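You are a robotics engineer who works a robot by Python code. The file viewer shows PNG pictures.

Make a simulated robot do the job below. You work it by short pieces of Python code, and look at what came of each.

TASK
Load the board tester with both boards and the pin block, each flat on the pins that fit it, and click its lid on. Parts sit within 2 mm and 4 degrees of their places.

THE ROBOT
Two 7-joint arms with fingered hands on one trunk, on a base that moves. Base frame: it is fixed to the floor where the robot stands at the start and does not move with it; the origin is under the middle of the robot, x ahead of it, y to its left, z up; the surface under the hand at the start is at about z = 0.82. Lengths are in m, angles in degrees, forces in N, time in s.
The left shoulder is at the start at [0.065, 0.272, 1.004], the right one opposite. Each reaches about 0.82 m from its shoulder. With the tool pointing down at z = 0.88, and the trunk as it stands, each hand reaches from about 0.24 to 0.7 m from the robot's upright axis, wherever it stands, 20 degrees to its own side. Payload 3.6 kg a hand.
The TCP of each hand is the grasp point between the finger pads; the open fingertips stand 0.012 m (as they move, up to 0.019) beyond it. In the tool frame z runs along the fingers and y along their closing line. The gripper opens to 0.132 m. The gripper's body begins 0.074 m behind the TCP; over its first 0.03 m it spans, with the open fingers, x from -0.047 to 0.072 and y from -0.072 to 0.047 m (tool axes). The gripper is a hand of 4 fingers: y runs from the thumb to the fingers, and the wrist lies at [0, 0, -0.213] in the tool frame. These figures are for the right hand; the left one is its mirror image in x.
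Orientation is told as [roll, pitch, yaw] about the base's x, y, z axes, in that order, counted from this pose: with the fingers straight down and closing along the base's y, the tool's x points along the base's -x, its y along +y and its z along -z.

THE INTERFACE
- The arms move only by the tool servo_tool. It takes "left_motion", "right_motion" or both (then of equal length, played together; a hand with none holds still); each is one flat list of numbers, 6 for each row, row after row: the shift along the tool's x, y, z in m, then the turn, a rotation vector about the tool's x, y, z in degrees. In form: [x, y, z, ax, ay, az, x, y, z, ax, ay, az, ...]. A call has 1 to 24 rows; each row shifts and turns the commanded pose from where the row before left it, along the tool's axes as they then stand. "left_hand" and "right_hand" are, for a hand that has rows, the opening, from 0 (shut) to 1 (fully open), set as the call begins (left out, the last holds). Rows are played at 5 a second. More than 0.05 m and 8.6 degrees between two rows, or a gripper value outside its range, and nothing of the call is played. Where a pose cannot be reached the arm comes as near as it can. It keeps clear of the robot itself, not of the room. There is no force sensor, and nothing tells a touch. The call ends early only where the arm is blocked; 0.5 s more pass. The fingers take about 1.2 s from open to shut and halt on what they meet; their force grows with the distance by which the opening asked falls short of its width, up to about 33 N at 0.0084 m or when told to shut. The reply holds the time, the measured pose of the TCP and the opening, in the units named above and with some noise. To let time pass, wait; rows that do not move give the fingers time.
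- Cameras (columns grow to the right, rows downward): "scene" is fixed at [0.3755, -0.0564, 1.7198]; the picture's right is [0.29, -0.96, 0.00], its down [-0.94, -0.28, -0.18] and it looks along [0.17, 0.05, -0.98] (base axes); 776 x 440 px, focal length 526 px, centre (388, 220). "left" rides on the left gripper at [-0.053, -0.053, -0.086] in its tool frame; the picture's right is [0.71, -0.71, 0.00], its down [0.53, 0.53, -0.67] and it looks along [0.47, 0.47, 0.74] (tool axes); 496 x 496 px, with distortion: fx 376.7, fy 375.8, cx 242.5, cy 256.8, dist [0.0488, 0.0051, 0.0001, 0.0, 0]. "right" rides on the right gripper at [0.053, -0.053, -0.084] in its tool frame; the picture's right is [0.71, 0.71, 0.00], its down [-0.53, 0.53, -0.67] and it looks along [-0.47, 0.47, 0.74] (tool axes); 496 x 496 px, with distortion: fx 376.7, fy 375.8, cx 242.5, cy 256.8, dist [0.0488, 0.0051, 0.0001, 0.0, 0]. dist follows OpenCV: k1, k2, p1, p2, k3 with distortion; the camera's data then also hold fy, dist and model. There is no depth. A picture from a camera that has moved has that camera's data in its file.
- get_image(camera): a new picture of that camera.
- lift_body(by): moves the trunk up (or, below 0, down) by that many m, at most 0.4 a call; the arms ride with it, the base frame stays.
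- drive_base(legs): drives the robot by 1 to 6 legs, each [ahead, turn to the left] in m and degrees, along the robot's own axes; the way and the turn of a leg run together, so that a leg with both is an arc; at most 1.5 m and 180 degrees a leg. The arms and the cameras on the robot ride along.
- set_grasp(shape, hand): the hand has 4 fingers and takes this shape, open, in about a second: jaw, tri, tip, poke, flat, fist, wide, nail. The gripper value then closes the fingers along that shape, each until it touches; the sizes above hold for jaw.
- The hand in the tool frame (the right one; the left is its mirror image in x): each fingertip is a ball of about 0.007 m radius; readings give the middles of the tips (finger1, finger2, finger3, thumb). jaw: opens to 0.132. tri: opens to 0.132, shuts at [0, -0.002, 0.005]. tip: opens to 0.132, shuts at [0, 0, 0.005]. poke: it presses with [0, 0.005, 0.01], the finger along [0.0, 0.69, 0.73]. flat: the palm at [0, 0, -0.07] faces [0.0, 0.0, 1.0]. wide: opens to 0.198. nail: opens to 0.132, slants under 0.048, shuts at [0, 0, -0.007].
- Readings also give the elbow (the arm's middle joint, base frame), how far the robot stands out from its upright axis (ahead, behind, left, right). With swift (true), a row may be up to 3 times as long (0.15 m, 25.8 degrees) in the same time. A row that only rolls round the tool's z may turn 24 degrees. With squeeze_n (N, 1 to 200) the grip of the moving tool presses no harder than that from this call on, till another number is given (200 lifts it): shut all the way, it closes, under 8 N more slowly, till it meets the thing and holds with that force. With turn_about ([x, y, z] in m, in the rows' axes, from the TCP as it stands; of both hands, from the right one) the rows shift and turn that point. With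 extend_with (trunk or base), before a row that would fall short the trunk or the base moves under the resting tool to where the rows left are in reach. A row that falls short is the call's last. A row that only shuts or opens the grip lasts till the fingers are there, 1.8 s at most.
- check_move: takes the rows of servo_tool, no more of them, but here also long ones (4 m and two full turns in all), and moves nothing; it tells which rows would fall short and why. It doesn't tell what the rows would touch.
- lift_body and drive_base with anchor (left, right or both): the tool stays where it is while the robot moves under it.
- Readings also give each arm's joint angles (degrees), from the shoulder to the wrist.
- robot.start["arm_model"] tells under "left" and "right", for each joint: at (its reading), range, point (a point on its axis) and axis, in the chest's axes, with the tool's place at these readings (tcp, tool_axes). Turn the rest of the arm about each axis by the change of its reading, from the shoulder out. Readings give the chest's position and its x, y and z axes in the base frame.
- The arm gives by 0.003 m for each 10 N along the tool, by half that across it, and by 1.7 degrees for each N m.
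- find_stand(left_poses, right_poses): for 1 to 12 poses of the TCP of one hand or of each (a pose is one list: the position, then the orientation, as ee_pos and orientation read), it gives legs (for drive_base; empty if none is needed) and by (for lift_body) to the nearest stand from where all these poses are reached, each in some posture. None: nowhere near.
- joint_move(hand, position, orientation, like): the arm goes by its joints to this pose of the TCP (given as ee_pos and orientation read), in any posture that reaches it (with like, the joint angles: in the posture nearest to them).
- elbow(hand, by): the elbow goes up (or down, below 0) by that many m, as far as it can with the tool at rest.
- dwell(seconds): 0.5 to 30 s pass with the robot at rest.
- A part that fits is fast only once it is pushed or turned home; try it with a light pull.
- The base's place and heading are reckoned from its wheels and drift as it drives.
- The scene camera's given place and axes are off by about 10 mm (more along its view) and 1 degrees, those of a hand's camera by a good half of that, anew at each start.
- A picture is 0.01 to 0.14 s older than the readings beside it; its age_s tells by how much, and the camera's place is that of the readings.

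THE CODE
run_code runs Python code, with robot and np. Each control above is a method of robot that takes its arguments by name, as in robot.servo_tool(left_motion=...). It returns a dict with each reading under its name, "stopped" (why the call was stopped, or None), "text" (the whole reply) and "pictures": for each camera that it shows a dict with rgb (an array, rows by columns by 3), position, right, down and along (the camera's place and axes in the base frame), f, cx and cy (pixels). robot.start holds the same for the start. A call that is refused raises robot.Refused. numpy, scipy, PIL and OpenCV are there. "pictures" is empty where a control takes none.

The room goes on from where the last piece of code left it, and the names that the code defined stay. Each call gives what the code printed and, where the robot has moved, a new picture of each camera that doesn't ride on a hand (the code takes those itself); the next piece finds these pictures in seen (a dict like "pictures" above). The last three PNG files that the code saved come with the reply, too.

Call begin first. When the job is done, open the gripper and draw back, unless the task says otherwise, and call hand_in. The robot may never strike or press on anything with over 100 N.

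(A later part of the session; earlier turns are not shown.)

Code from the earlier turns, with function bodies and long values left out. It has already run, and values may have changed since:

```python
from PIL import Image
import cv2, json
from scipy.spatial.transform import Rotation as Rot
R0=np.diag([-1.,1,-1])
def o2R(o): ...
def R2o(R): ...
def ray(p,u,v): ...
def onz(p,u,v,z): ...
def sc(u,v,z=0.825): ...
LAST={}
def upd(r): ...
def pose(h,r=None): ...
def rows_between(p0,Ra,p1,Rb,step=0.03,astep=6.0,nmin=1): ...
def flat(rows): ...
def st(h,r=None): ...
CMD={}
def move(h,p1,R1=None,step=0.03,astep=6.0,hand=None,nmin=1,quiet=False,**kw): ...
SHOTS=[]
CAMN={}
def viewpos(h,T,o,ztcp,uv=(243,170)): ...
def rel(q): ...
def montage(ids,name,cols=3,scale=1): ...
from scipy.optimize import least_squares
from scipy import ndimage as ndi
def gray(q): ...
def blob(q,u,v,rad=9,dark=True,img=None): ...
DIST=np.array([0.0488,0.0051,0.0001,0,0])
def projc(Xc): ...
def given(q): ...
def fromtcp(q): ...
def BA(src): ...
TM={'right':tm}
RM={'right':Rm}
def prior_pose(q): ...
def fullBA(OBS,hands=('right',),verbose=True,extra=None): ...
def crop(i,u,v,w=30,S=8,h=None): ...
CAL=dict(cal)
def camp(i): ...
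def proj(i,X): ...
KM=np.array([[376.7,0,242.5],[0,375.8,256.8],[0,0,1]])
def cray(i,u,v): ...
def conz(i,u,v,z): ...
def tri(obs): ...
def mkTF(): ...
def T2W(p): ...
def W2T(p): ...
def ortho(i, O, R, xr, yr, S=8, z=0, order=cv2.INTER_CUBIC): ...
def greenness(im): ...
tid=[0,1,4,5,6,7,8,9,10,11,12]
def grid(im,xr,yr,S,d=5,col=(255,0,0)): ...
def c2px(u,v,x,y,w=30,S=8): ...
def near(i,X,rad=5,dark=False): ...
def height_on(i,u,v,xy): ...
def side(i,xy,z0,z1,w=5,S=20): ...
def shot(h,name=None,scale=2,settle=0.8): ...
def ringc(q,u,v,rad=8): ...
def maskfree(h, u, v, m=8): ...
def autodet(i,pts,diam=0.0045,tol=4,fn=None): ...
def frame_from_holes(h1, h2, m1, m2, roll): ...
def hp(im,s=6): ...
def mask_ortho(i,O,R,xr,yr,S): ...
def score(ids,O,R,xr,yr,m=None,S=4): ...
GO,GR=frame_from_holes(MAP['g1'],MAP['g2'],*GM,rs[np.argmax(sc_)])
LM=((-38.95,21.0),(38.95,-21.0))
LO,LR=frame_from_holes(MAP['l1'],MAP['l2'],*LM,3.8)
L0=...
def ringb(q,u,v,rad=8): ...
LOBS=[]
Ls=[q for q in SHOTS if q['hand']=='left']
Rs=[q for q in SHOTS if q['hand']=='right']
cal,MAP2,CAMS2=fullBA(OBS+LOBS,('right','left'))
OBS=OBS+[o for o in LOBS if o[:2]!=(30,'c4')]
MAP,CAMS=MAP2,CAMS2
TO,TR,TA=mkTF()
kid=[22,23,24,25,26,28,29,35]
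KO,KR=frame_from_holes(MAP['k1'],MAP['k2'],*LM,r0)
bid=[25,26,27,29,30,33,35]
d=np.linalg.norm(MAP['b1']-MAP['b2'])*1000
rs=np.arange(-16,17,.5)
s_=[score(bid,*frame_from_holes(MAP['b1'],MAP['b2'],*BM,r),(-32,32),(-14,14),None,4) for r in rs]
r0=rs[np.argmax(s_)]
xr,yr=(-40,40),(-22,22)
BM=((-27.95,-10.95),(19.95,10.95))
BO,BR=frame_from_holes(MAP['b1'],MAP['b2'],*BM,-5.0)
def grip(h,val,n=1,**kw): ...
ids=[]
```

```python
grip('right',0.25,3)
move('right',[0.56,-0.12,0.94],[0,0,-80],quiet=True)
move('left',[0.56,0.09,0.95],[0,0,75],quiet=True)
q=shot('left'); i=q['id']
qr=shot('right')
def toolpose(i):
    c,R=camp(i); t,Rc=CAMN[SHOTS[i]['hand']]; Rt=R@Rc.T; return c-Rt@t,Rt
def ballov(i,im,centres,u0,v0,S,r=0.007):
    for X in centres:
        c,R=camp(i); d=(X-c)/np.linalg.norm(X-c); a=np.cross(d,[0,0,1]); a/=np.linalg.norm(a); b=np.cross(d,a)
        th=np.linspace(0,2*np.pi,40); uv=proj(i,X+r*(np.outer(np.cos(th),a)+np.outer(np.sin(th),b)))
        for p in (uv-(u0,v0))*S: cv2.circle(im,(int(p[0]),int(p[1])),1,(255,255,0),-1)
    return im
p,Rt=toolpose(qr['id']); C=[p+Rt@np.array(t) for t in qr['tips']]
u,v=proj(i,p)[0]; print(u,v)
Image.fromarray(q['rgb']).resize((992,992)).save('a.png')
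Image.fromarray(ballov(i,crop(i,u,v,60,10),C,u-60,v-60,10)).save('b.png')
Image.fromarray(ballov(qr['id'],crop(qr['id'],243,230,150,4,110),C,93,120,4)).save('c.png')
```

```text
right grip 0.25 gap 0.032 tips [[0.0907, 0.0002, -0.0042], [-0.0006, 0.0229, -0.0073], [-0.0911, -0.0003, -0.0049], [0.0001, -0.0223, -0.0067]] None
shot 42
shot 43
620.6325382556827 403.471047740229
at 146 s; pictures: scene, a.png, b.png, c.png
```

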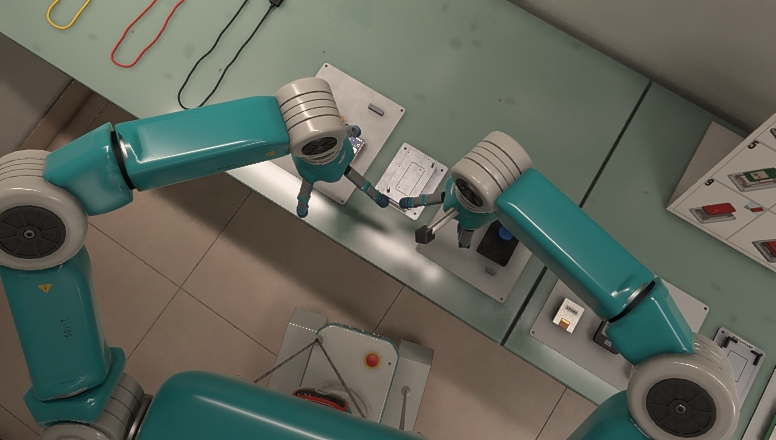

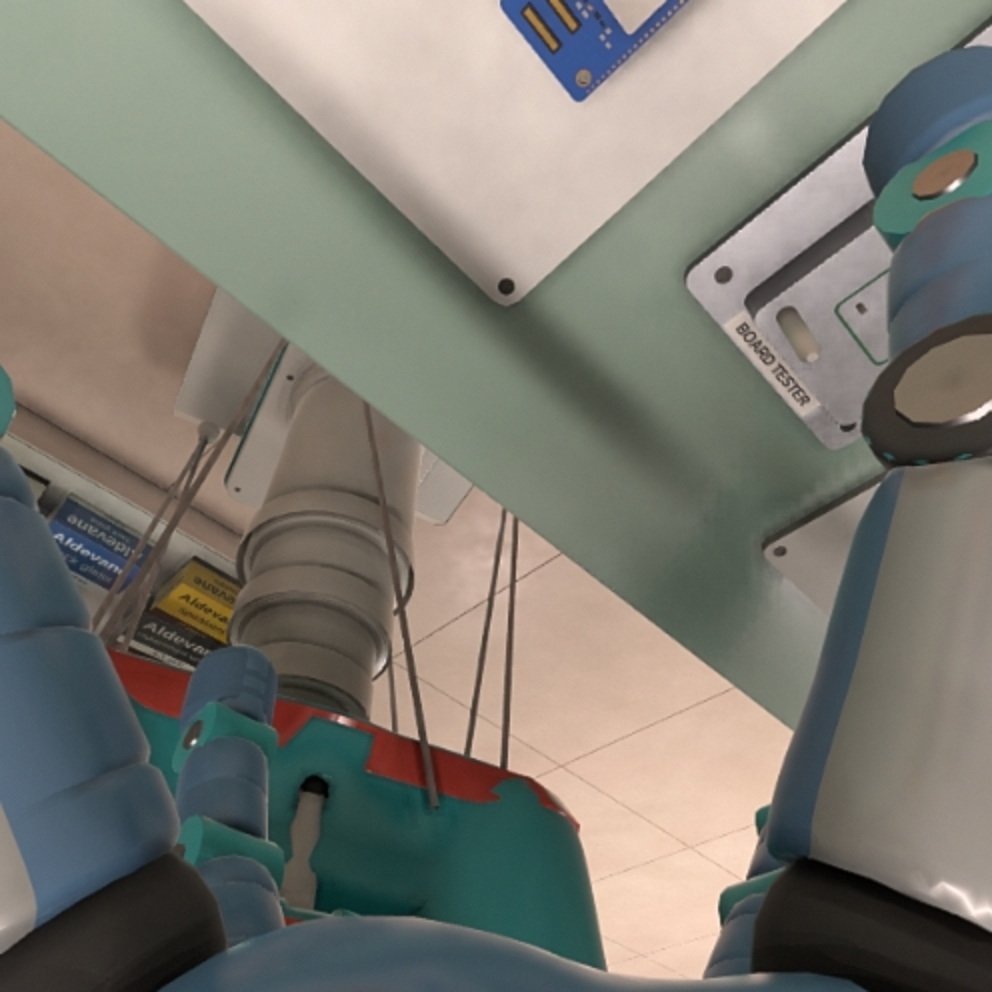

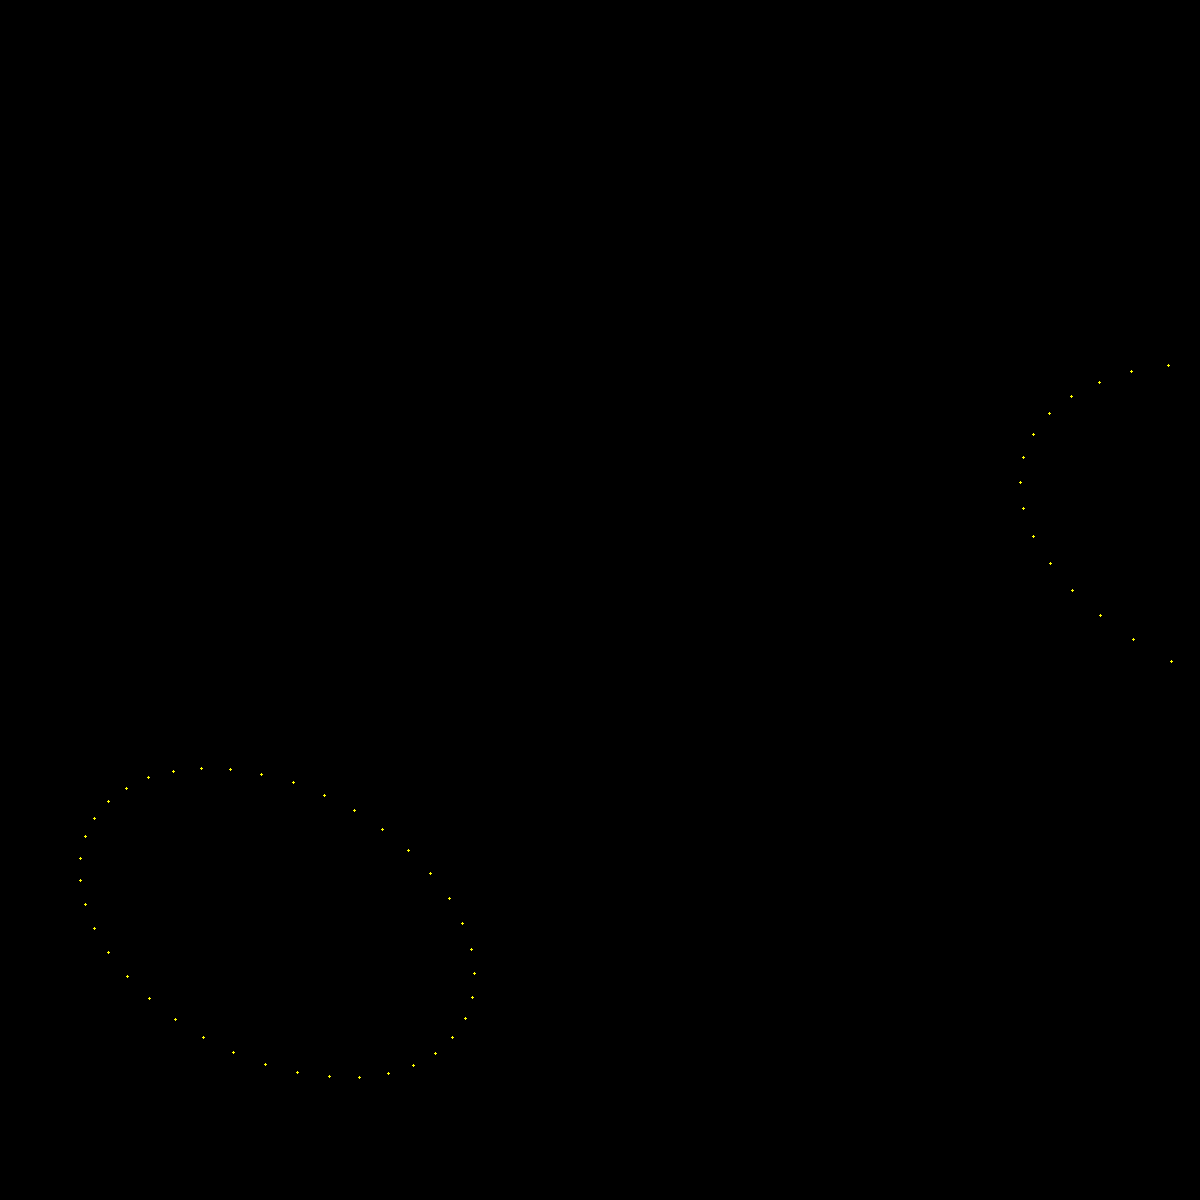

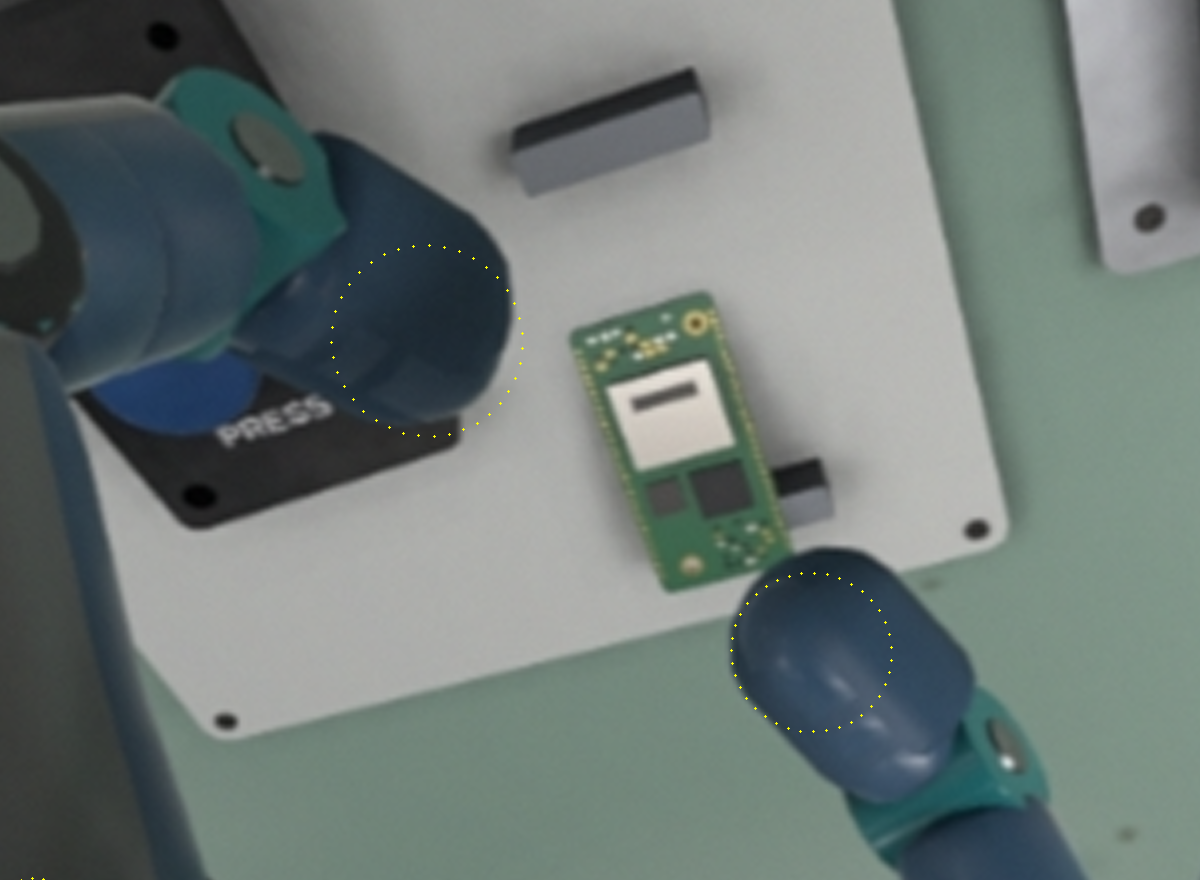

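```python
move('left',[0.58,0.14,0.96],[0,0,75],quiet=True)
move('left',[0.58,0.14,0.96],[0,0,128])
move('left',[0.58,0.09,0.97],[0,0,128])
q=shot('left'); i=q['id']
u,v=proj(i,p)[0]; print(u,v)
Image.fromarray(q['rgb']).resize((992,992)).save('a.png')
Image.fromarray(ballov(i,crop(i,u,v,60,10),C,u-60,v-60,10)).save('b.png')
```

```text
left t 149.0 pos [0.5787, 0.1426, 0.9617] ori [0.3, -0.2, 127.8] gap 0.1317 J [143.9, 44.7, -124.7, 83.9, -36.8, 75.5, 80.8] stopped None
  err mm [-1.3  2.6  1.7] deg [-0.03  0.36 -0.2 ]
left t 149.9 pos [0.5801, 0.0898, 0.9708] ori [0.2, -0.3, 127.7] gap 0.1317 J [143.4, 37.4, -121.5, 77.2, -34.3, 78.0, 83.5] stopped None
  err mm [ 0.1 -0.2  0.8] deg [ 0.11  0.34 -0.3 ]
shot 44
253.37207401953614 446.03588236986093
at 151 s; pictures: scene, a.png, b.png
```

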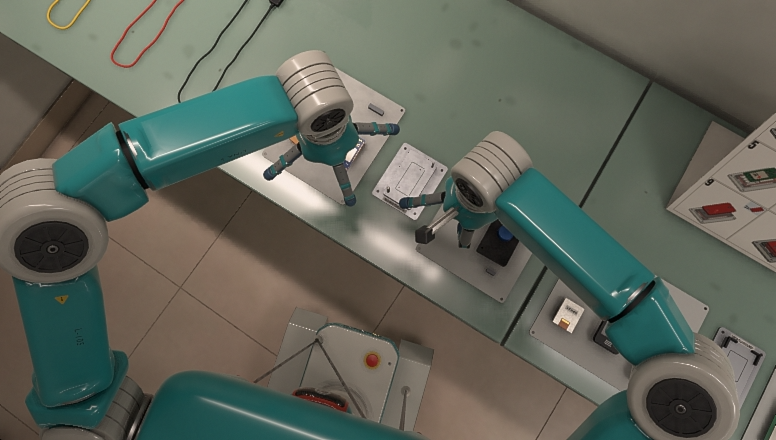

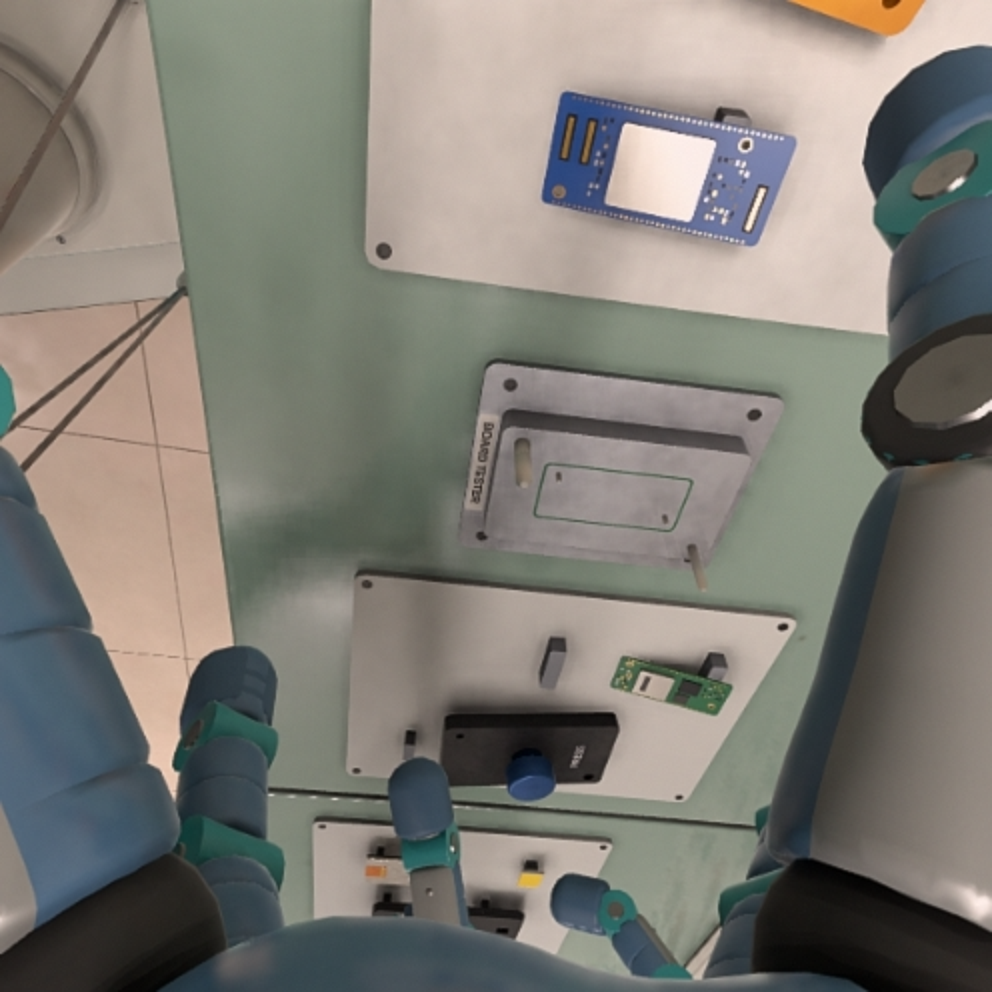

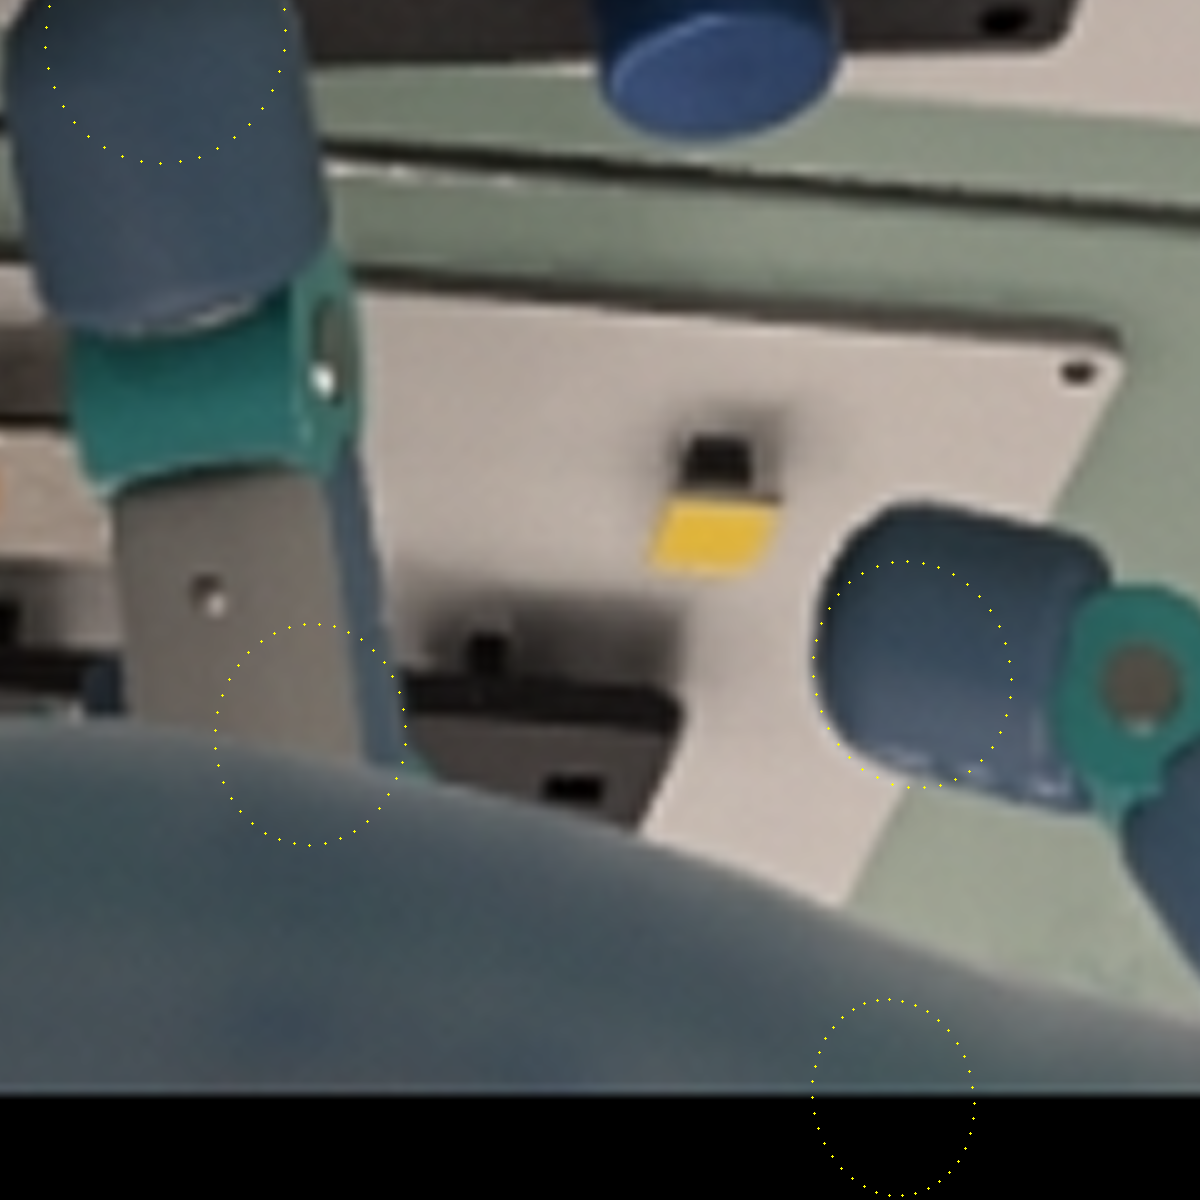

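```python
move('left',[0.58,0.22,0.99],[0,0,128],quiet=True)
SCREWS=[k for k in MAP if k[0] in 'cLR']
def maskfree(h,u,v,m=8): return 7<u<489 and 7<v<489
def localize(i,pts=None,verbose=True,extra=()):
    q=SHOTS[i]; CAMS.pop(i,None); c0,R0_=camp(i)
    pts=pts or {k:MAP[k] for k in SCREWS}
    ob=autodet(i,pts,0.0046,tol=7)
    P=np.array([pts[o[1]] for o in ob]+[e[0] for e in extra]).reshape(-1,3); uv=np.array([o[2:] for o in ob]+[e[1] for e in extra]).reshape(-1,2); nm=[o[1] for o in ob]+['x']*len(extra)
    while True:
        if len(P)==0: print('no marks'); return None
        def f(x):
            R=Rot.from_rotvec(x[3:]).as_matrix()@R0_
            return np.r_[((projc((P-c0-x[:3])@R)-uv)/0.12).ravel(),x[:3]/0.0006,x[3:]/np.radians(0.06)]
        s=least_squares(f,np.zeros(6),x_scale=0.001,loss='soft_l1',f_scale=2)
        e=np.hypot(*(s.fun[:-6].reshape(-1,2)*0.12).T)
        if e.max()<0.6: break
        k=e.argmax(); 
        if verbose: print('  drop',nm[k],e[k].round(2))
        P=np.delete(P,k,0); uv=np.delete(uv,k,0); nm.pop(k)
    CAMS[i]=(c0+s.x[:3],Rot.from_rotvec(s.x[3:]).as_matrix()@R0_); q['marks']=dict(zip(nm,uv))
    if verbose: print('  loc',i,dict(zip(nm,e.round(2).tolist())),'d mm',(s.x[:3]*1000).round(2),np.degrees(s.x[3:]).round(2))
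    return CAMS[i]
def eul(R): return Rot.from_matrix(R).as_euler('xyz',degrees=True)
def look(h,name=None,**kw):
    q=shot(h,name); localize(q['id'],**kw); p,R=toolpose(q['id'])
    print('  tool in T',W2T(p).round(2),eul(TR.T@R@R0.T).round(2),'| minus cmd',((p-CMD[h][0])*1000).round(2),'tips',np.array(q['tips'])[[1,3]].ravel()*1000)
    return q['id']
grip('right',0.25,2)
move('right',T2W([0,0,80]),[0,0,TA],quiet=True)
i=look('right')
move('right',T2W([0,0,40]),[0,0,TA],quiet=True)
i=look('right')
move('right',T2W([0,0,22]),[0,0,TA],step=0.01,quiet=True)
i=look('right','a.png')
```

```text
right grip 0.25 gap 0.032 tips [[0.0907, 0.0002, -0.0042], [-0.0006, 0.0229, -0.0073], [-0.0911, -0.0003, -0.0049], [0.0001, -0.0223, -0.0067]] None
shot 45
  loc 45 {'Lfr': 0.32, 'c1': 0.33, 'c2': 0.56, 'c4': 0.28} d mm [-0.06  0.02 -0.25] [-0.03 -0.07  0.01]
  tool in T [ 0.88 -0.2  82.73] [-0.12 -0.02 -0.08] | minus cmd [ 0.79 -0.42  2.73] tips [ -0.6  22.9  -7.3   0.1 -22.3  -6.7]
shot 46
  loc 46 {'Lfr': 0.13, 'c1': 0.22, 'c4': 0.08} d mm [0.2  0.21 0.45] [ 0.03  0.01 -0.01]
  tool in T [ 2.14 -1.82 43.05] [-0.04  0.05 -0.15] | minus cmd [ 1.59 -2.32  3.05] tips [ -0.6  22.9  -7.3   0.1 -22.3  -6.7]
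shot 47
  drop c2 1.93
  drop c1 0.9
  loc 47 {'Lfr': 0.15, 'c3': 0.14, 'c4': 0.32} d mm [-0.39  0.73 -0.09] [ 0.03 -0.06 -0.04]
  tool in T [ 1.45 -1.98 24.67] [-0.01 -0.03 -0.19] | minus cmd [ 0.88 -2.29  2.67] tips [ -0.6  22.9  -7.3   0.1 -22.3  -6.7]
at 159 s; pictures: scene, a.png
```

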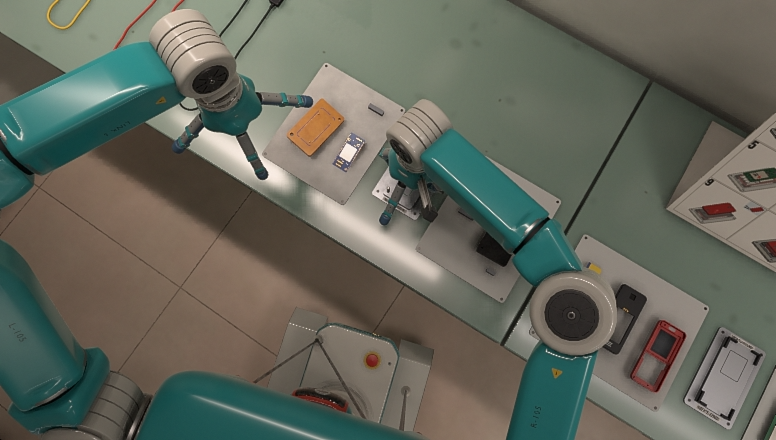

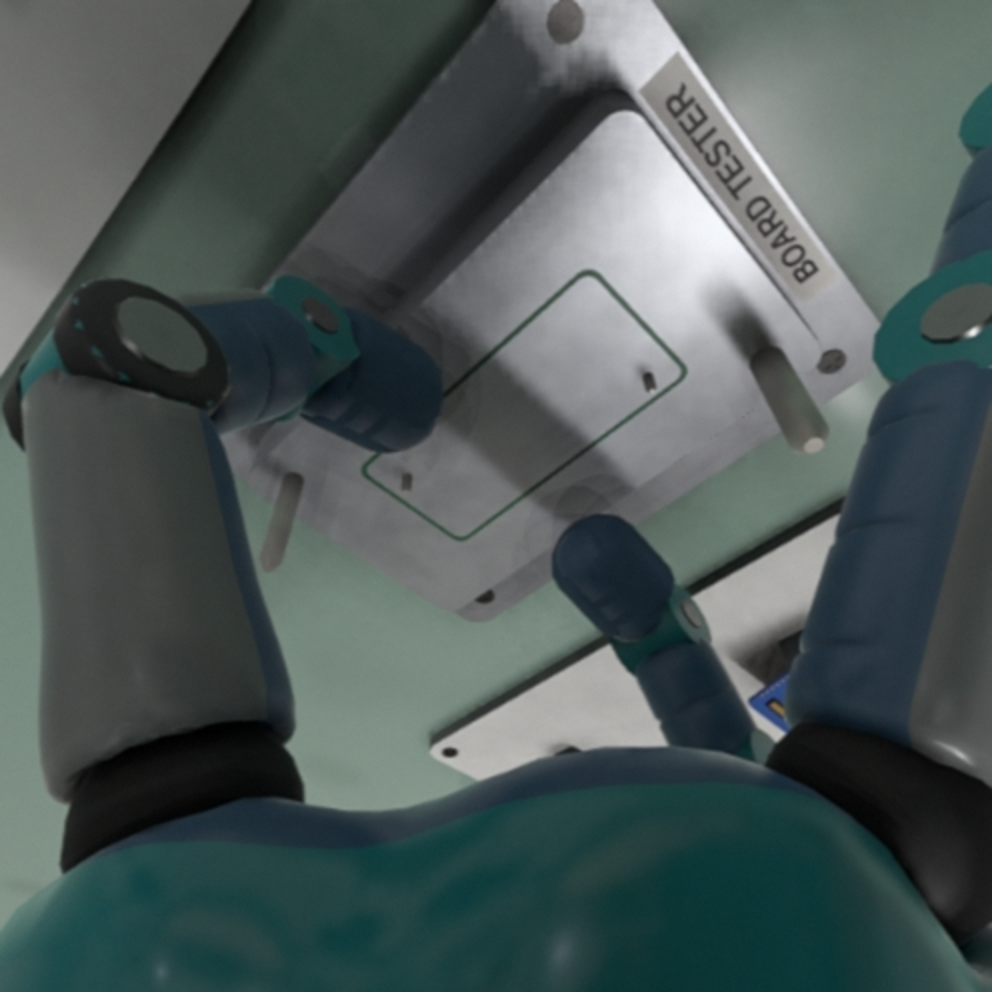

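```python
def sampleimg(img,uv): return ndi.map_coordinates(img,[uv[:,1],uv[:,0]],order=1,mode='nearest')
def line_obs(i,O,R,hx,hy,z,feat,thr,search=1.8,step=2.0,margin=4.0):
    # centre-line points of a printed rectangle; returns (model pt, model normal, pixel)
    out=[]; s=np.arange(-search-1.0,search+1.01,0.1)
    segs=[((x,sg*hy),(0,sg)) for sg in(1,-1) for x in np.arange(-hx+margin,hx-margin+.01,step)]+[((sg*hx,y),(sg,0)) for sg in(1,-1) for y in np.arange(-hy+margin,hy-margin+.01,step/2)]
    for p,n in segs:
        p=np.array([*p,z]); n=np.array([*n,0.]); t=np.array([-n[1],n[0],0])
        pr=np.mean([sampleimg(feat,proj(i,O+(p+k*t+np.outer(s,n))@R.T/1000)) for k in(-.4,0,.4)],0)
        k=10+np.argmax(ndi.gaussian_filter1d(pr,2)[10:-10])
        lo,hi=pr[k-10],pr[k+10]; base=np.linspace(lo,hi,21); w=pr[k-10:k+11]-base
        if w[10]<thr or abs(lo-hi)>0.5*w[10]: continue
        w=np.clip(w-0.3*w.max(),0,None); c=(w*s[k-10:k+11]).sum()/w.sum()
        uv=proj(i,O+R@(p+c*n)/1000)[0]
        if 4<uv[0]<492 and 4<uv[1]<492: out.append((p,n,uv))
    return out
def gfeat(i):
    im=SHOTS[i]['rgb'].astype(float); return -np.log(im[...,0]+im[...,2]+10)
def rays(i,uv,cam=None):
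    c,R=cam or camp(i); xy=cv2.undistortPoints(np.asarray(uv,float).reshape(-1,1,2),KM,DIST)[:,0]
    return c,np.c_[xy,np.ones(len(xy))]@R.T
def onplane(c,D,O,R,z):
    cl=(c-O)@R*1000; Dl=D@R; t=(z-cl[2])/Dl[:,2]; return cl+Dl*t[:,None]
tid2=tid+[31,32,33,34,35,36]
LOBSg={i:line_obs(i,TO,TR,28.4,13.45,11.8,gfeat(i),0.15) for i in tid2}
def f(x):
    res=[]
    for i,ob in LOBSg.items():
        c,D=rays(i,[o[2] for o in ob]); N=np.array([o[1] for o in ob])
        R=TR@Rot.from_euler('z',x[5]).as_matrix(); P=onplane(c,D,TO+TR@[x[3]/1000,x[4]/1000,0],R,x[2])
        res.append((P*N).sum(1)-np.abs(N[:,0])*x[0]-np.abs(N[:,1])*x[1])
    return np.concatenate(res)
s=least_squares(f,[28.4,13.45,11.8,0,0,0],loss='soft_l1',f_scale=0.05); print(s.x.round(3),np.median(abs(s.fun)),len(s.fun))
GOUT=s.x.copy(); ZT=s.x[2]
xr,yr=(-52,52),(-36,36)
M=np.mean([ortho(i,TO,TR,xr,yr,10,ZT) for i in tid2],0)
def pin_axis(ids,O,R,xy,z0,z1,r):
    # lateral offset of the dark pin in each view -> least squares xy
    A=[];b=[]
    for i in ids:
        c,_=camp(i); P=O+R@np.array([*xy,0])/1000; n=R.T@(P-c); hz=np.hypot(*n[:2])/abs(n[2]); n[2]=0; n/=np.linalg.norm(n); ex=np.cross(n,[0,0,1])
        if hz<0.35: continue
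        s=np.arange(-r-1.2,r+1.21,0.05); g=gray(SHOTS[i])
        pr=np.mean([sampleimg(g,proj(i,P+(np.outer(s,ex)+[0,0,z])@R.T/1000)) for z in np.linspace(z0,z1,7)],0)
        lo,hi=pr[:5].mean(),pr[-5:].mean(); w=np.linspace(lo,hi,len(s))-pr
        if abs(lo-hi)>0.3*w.max(): continue
        w=np.clip(w/w.max(),0.3,0.6)-0.3
        A.append(ex[:2]); b.append((w*s).sum()/w.sum())
    A=np.array(A);b=np.array(b); d=np.linalg.lstsq(A,b,rcond=None)[0]
    return (np.array(xy)+d).round(2),(A@d-b).round(2)
print(pin_axis(tid2,TO,TR,(-23,9),12.5,14.5,0.9)); print(pin_axis(tid2,TO,TR,(23,-6),12.5,14.5,0.9))
print(pin_axis(tid2,TO,TR,(-39,21),13,17,2.9)); print(pin_axis(tid2,TO,TR,(39,-21),13,17,1.9))
print(pin_axis(kid,KO,KR,(-28,-11),0.7,2.7,0.9)); print(pin_axis(kid,KO,KR,(20,11),0.7,2.7,0.9))
```

```text
[ 2.8437e+01  1.3474e+01  1.1757e+01 -4.0000e-03  3.0000e-03  0.0000e+00] 0.0239874564078697 1481
(array([-22.98,   8.97]), array([ 0.01, -0.03,  0.07, -0.03,  0.04, -0.02, -0.02,  0.03,  0.02,
       -0.01]))
(array([22.94, -6.03]), array([-0.  , -0.02, -0.03, -0.07,  0.05,  0.02,  0.02, -0.09, -0.04,
       -0.  , -0.03,  0.04]))
(array([-38.95,  20.86]), array([-0.01, -0.02,  0.01,  0.07, -0.04,  0.02,  0.02,  0.  ,  0.03,
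       -0.05, -0.02]))
(array([ 38.91, -20.93]), array([-0.02,  0.03,  0.04, -0.02, -0.01, -0.01, -0.  , -0.02]))
(array([-27.86, -11.02]), array([ 0.05,  0.06, -0.  , -0.03, -0.02, -0.1 ]))
(array([20.01, 10.98]), array([ 0.02,  0.01,  0.01,  0.07,  0.02, -0.08]))
at 159 s; pictures: none, as the robot has not moved
```

```python
STACK=[11.76]; USE={'green':True,'blue':None}
def screw_visible(i,X):
    c=W2T(camp(i)[0]); x=W2T(X)
    for dx,dy in[(3,0),(-3,0),(0,3),(0,-3)]:
        a=x+[dx,dy,0]
        for z in np.linspace(0.5,STACK[0],12):
            p=a+(c-a)*(z-a[2])/(c[2]-a[2])
            if abs(p[0])<47 and abs(p[1])<28: return False
    return True
def localize(i,verbose=True,lines=True,skip=()):
    q=SHOTS[i]; CAMS.pop(i,None); c0,R0_=camp(i)
    pts={k:MAP[k] for k in SCREWS if k not in skip and screw_visible(i,MAP[k])}
    ob=autodet(i,pts,0.0046,tol=7)
    P=np.array([pts[o[1]] for o in ob]).reshape(-1,3); uv=np.array([o[2:] for o in ob]).reshape(-1,2); nm=[o[1] for o in ob]
    x=np.zeros(6)
    for it in range(8):
        L=[];
        if lines and USE['green']: fr=(TO,TR,GOUT[0],GOUT[1],ZT); L=line_obs(i,*fr,gfeat(i),0.15,search=1.8 if it==0 else 0.5)
        elif lines and USE['blue']: fr=USE['blue']; L=line_obs(i,*fr,bfeat(i),0.15,search=1.8 if it==0 else 0.5)
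        if len(L)<12: L=[]
        if L: LP=np.array([o[0] for o in L]); LN=np.array([o[1] for o in L]); LU=np.array([o[2] for o in L])
        if len(P)==0 and not L: print('no marks'); CAMS.pop(i,None); return None
        def f(x):
            R=Rot.from_rotvec(x[3:]).as_matrix()@R0_; c=c0+x[:3]
            r=[((projc((P-c)@R)-uv)/0.12).ravel() if len(P) else [],x[:3]/0.0006,x[3:]/np.radians(0.06)]
            if L:
                _,D=rays(i,LU,(c,R)); r.append(((onplane(c,D,fr[0],fr[1],fr[4])-LP)*LN).sum(1)/0.08)
            return np.concatenate(r)
        s=least_squares(f,x,x_scale=0.001,loss='cauchy' if it else 'soft_l1',f_scale=2); x=s.x
        CAMS[i]=(c0+x[:3],Rot.from_rotvec(x[3:]).as_matrix()@R0_)
        e=np.hypot(*(s.fun[:2*len(P)].reshape(-1,2)*0.12).T)
        if len(e) and e.max()>0.7:
            k=e.argmax()
            if verbose: print('  drop',nm[k],e[k].round(2))
            P=np.delete(P,k,0); uv=np.delete(uv,k,0); nm.pop(k); continue
        if it>=1: break
    if verbose: print('  loc',i,dict(zip(nm,e.round(2).tolist())),'lines',len(L),(np.median(abs(s.fun[2*len(P)+6:]))*0.08).round(3) if L else '','d mm',(x[:3]*1000).round(2),np.degrees(x[3:]).round(2))
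    return CAMS[i]
for i in (45,46,47):
    localize(i); p,R=toolpose(i); print(W2T(p).round(2),eul(TR.T@R@R0.T).round(2))
for z in [17,15,14,13,12,11,10]:
    move('right',T2W([-1.5,2,z]),[0,0,TA],step=0.005,quiet=True); i=look('right')
    if W2T(toolpose(i)[0])[2]-z>4.0: break
Image.fromarray(SHOTS[i]['rgb']).resize((992,992),Image.BICUBIC).save('a.png')
```

```text
drop c2 1.32
  loc 45 {'Lfr': 0.11, 'c1': 0.02, 'c4': 0.15} lines 69 0.01 d mm [-0.3  -0.46  0.18] [ 0.02 -0.04 -0.03]
[ 0.74 -0.69 83.17] [-0.08  0.02 -0.12]
  loc 46 {'Lfr': 0.01} lines 72 0.009 d mm [0.18 0.25 0.42] [ 0.02 -0.01  0.01]
[ 2.13 -1.78 43.03] [-0.05  0.03 -0.13]
  drop c2 3.24
  loc 47 {'Lfr': 0.06, 'c3': 0.39} lines 79 0.009 d mm [-0.19  0.6   0.19] [0.03 0.02 0.  ]
[ 1.49 -2.03 24.87] [-0.03  0.04 -0.14]
shot 48
  drop Lfl 1.47
  loc 48 {'Lfr': 0.02} lines 79 0.009 d mm [-0.61 -0.58 -0.34] [-0.    0.03  0.01]
  tool in T [ 0.38  0.99 20.15] [-0.07  0.03 -0.13] | minus cmd [ 1.55 -1.47  3.15] tips [ -0.6  22.9  -7.3   0.1 -22.3  -6.7]
shot 49
  drop Lfl 0.82
  loc 49 {'Lfr': 0.03} lines 79 0.01 d mm [-0.54 -0.52 -0.01] [ 0.02 -0.02  0.02]
  tool in T [ 0.39  0.66 18.61] [-0.05  0.02 -0.14] | minus cmd [ 1.47 -1.79  3.61] tips [ -0.6  22.9  -7.3   0.1 -22.3  -6.7]
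shot 50
  drop Lfl 1.26
  loc 50 {'Lfr': 0.04} lines 79 0.008 d mm [-0.29 -0.53  0.7 ] [ 0.01 -0.02 -0.04]
  tool in T [ 0.67  1.39 16.45] [-0.06  0.03 -0.13] | minus cmd [ 1.94 -1.15  2.45] tips [ -0.6  22.9  -7.3   0.1 -22.3  -6.7]
shot 51
  drop c3 3.46
  loc 51 {'Lfr': 0.04} lines 80 0.006 d mm [-0.09  0.04  0.04] [ 0.02 -0.04  0.  ]
  tool in T [-0.16  0.53 15.91] [-0.05  0.03 -0.14] | minus cmd [ 0.91 -1.77  2.91] tips [ -0.6  22.9  -7.3   0.1 -22.3  -6.7]
shot 52
  loc 52 {'Lfr': 0.04} lines 81 0.007 d mm [0.23 0.11 0.88] [-0.    0.01  0.01]
  tool in T [-0.62  0.77 14.91] [-0.05  0.02 -0.14] | minus cmd [ 0.53 -1.41  2.91] tips [ -0.6  22.9  -7.3   0.1 -22.3  -6.7]
shot 53
  loc 53 {'Lfr': 0.01} lines 81 0.008 d mm [-0.02 -0.23  0.94] [ 0.   -0.01  0.01]
  tool in T [-1.21  1.07 13.89] [-0.05  0.05 -0.12] | minus cmd [ 0.04 -0.97  2.89] tips [ -0.6  22.9  -7.3   0.1 -22.3  -6.7]
shot 54
  loc 54 {'Lfr': 0.04} lines 82 0.008 d mm [ 0.44  0.33 -0.83] [-0.    0.01  0.01]
  tool in T [-0.62  0.91 12.25] [-0.03  0.03 -0.12] | minus cmd [ 0.56 -1.28  2.25] tips [ -0.6  22.9  -7.3   0.1 -22.3  -6.7]
at 169 s; pictures: scene, a.png
```

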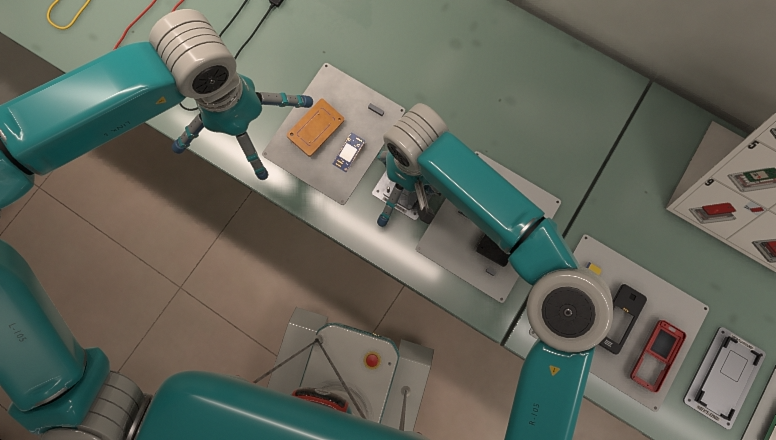

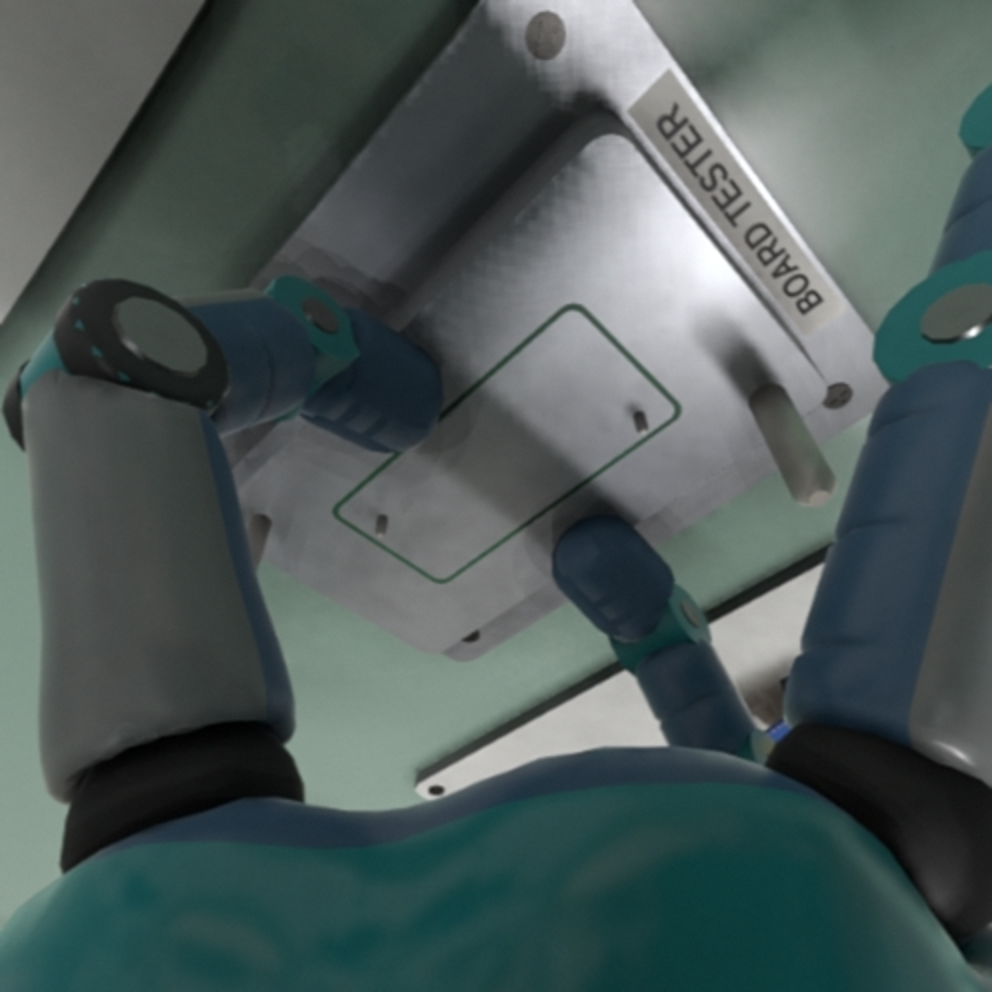

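```python
ref=SHOTS[i]['rgb'].astype(float).mean(2)
def fingershift(i,j,boxes=((150,150,215,222),(278,262,335,318))):
    out=[]
    for x0,y0,x1,y1 in boxes:
        a=gray(SHOTS[i])[y0:y1,x0:x1].astype(np.float32); b=gray(SHOTS[j])[y0:y1,x0:x1].astype(np.float32)
        a=np.clip(a,0,70); b=np.clip(b,0,70)
        W=np.eye(2,3,dtype=np.float32)
        try: _,W=cv2.findTransformECC(a,b,W,cv2.MOTION_TRANSLATION); out.append(W[:,2].round(2))
        except Exception as e: out.append(None)
    return out
i0=i
for z in [9,8,7,6]:
    move('right',T2W([-1.5,2,z]),[0,0,TA],step=0.005,quiet=True); i=look('right',verbose=False); fs=fingershift(i0,i); print(fs,LAST['right_finger_gap'])
    if W2T(toolpose(i)[0])[2]-z>4.2 or max(abs(np.array(fs)).ravel())>2.5: break
Image.fromarray(SHOTS[i]['rgb']).resize((992,992),Image.BICUBIC).save('a.png')
```

```text
shot 55
  tool in T [ 0.19  1.1  12.  ] [-0.07  0.01 -0.12] | minus cmd [ 1.4  -1.31  3.  ] tips [ -0.6  22.9  -7.3   0.1 -22.3  -6.7]
[array([-0.12,  0.1 ], dtype=float32), array([-0.04,  0.06], dtype=float32)] 0.0321
shot 56
  tool in T [-0.38  1.61 11.9 ] [-0.09  0.   -0.12] | minus cmd [ 0.98 -0.67  3.9 ] tips [ -0.6  22.9  -7.3   0.1 -22.3  -6.7]
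[array([-0.23,  0.02], dtype=float32), array([-0.14,  0.09], dtype=float32)] 0.0322
shot 57
  tool in T [-1.02  1.23 11.69] [-0.02 -0.02 -0.11] | minus cmd [ 0.26 -0.87  4.69] tips [ -0.6  22.9  -7.3   0.1 -22.3  -6.7]
[array([0.14, 0.35], dtype=float32), array([-0.07,  0.21], dtype=float32)] 0.0332
at 173 s; pictures: scene, a.png
```

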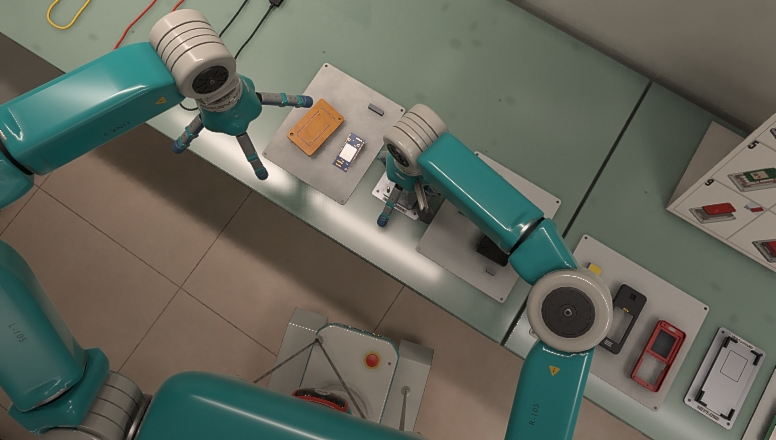

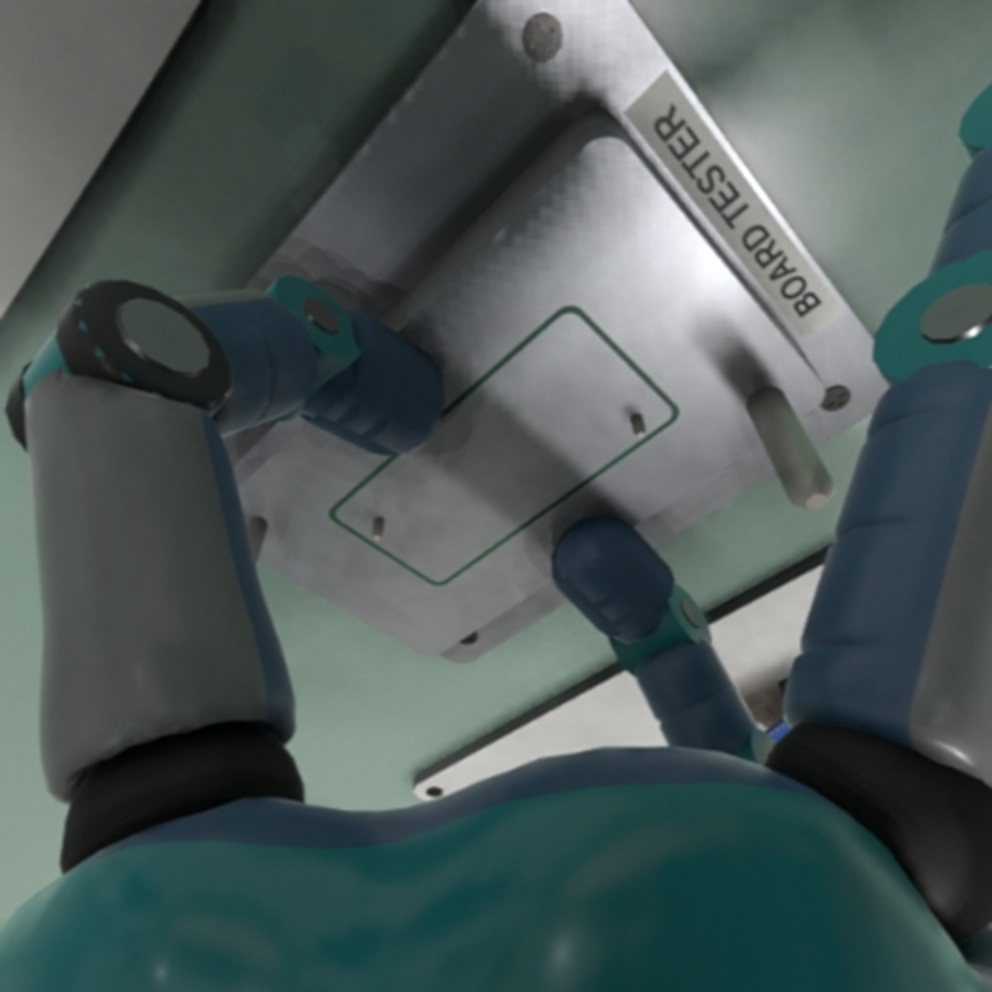

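```python
move('right',T2W([-1.5,2,30]),[0,0,TA],step=0.01,quiet=True)
move('right',T2W([-1.5,2,65]),[0,0,TA],quiet=True)
for n,O in dict(G=GO,L=LO,K=KO,B=BO).items(): print(n,W2T(O).round(1))
xr,yr=(-105,160),(-260,-70)
Image.fromarray(grid(ortho(18,TO,TR,xr,yr,5,8),xr,yr,5,10)).save('a.png')
xr,yr=(-105,130),(60,260)
Image.fromarray(grid(ortho(25,TO,TR,xr,yr,5,8),xr,yr,5,10)).save('b.png')
```

```text
G [  61.5 -121.9    6.5]
L [  -0.5 -186.1   14.1]
K [ -8.1 190.4  15.9]
B [-15.2 118.    7.2]
at 175 s; pictures: scene, a.png, b.png
```

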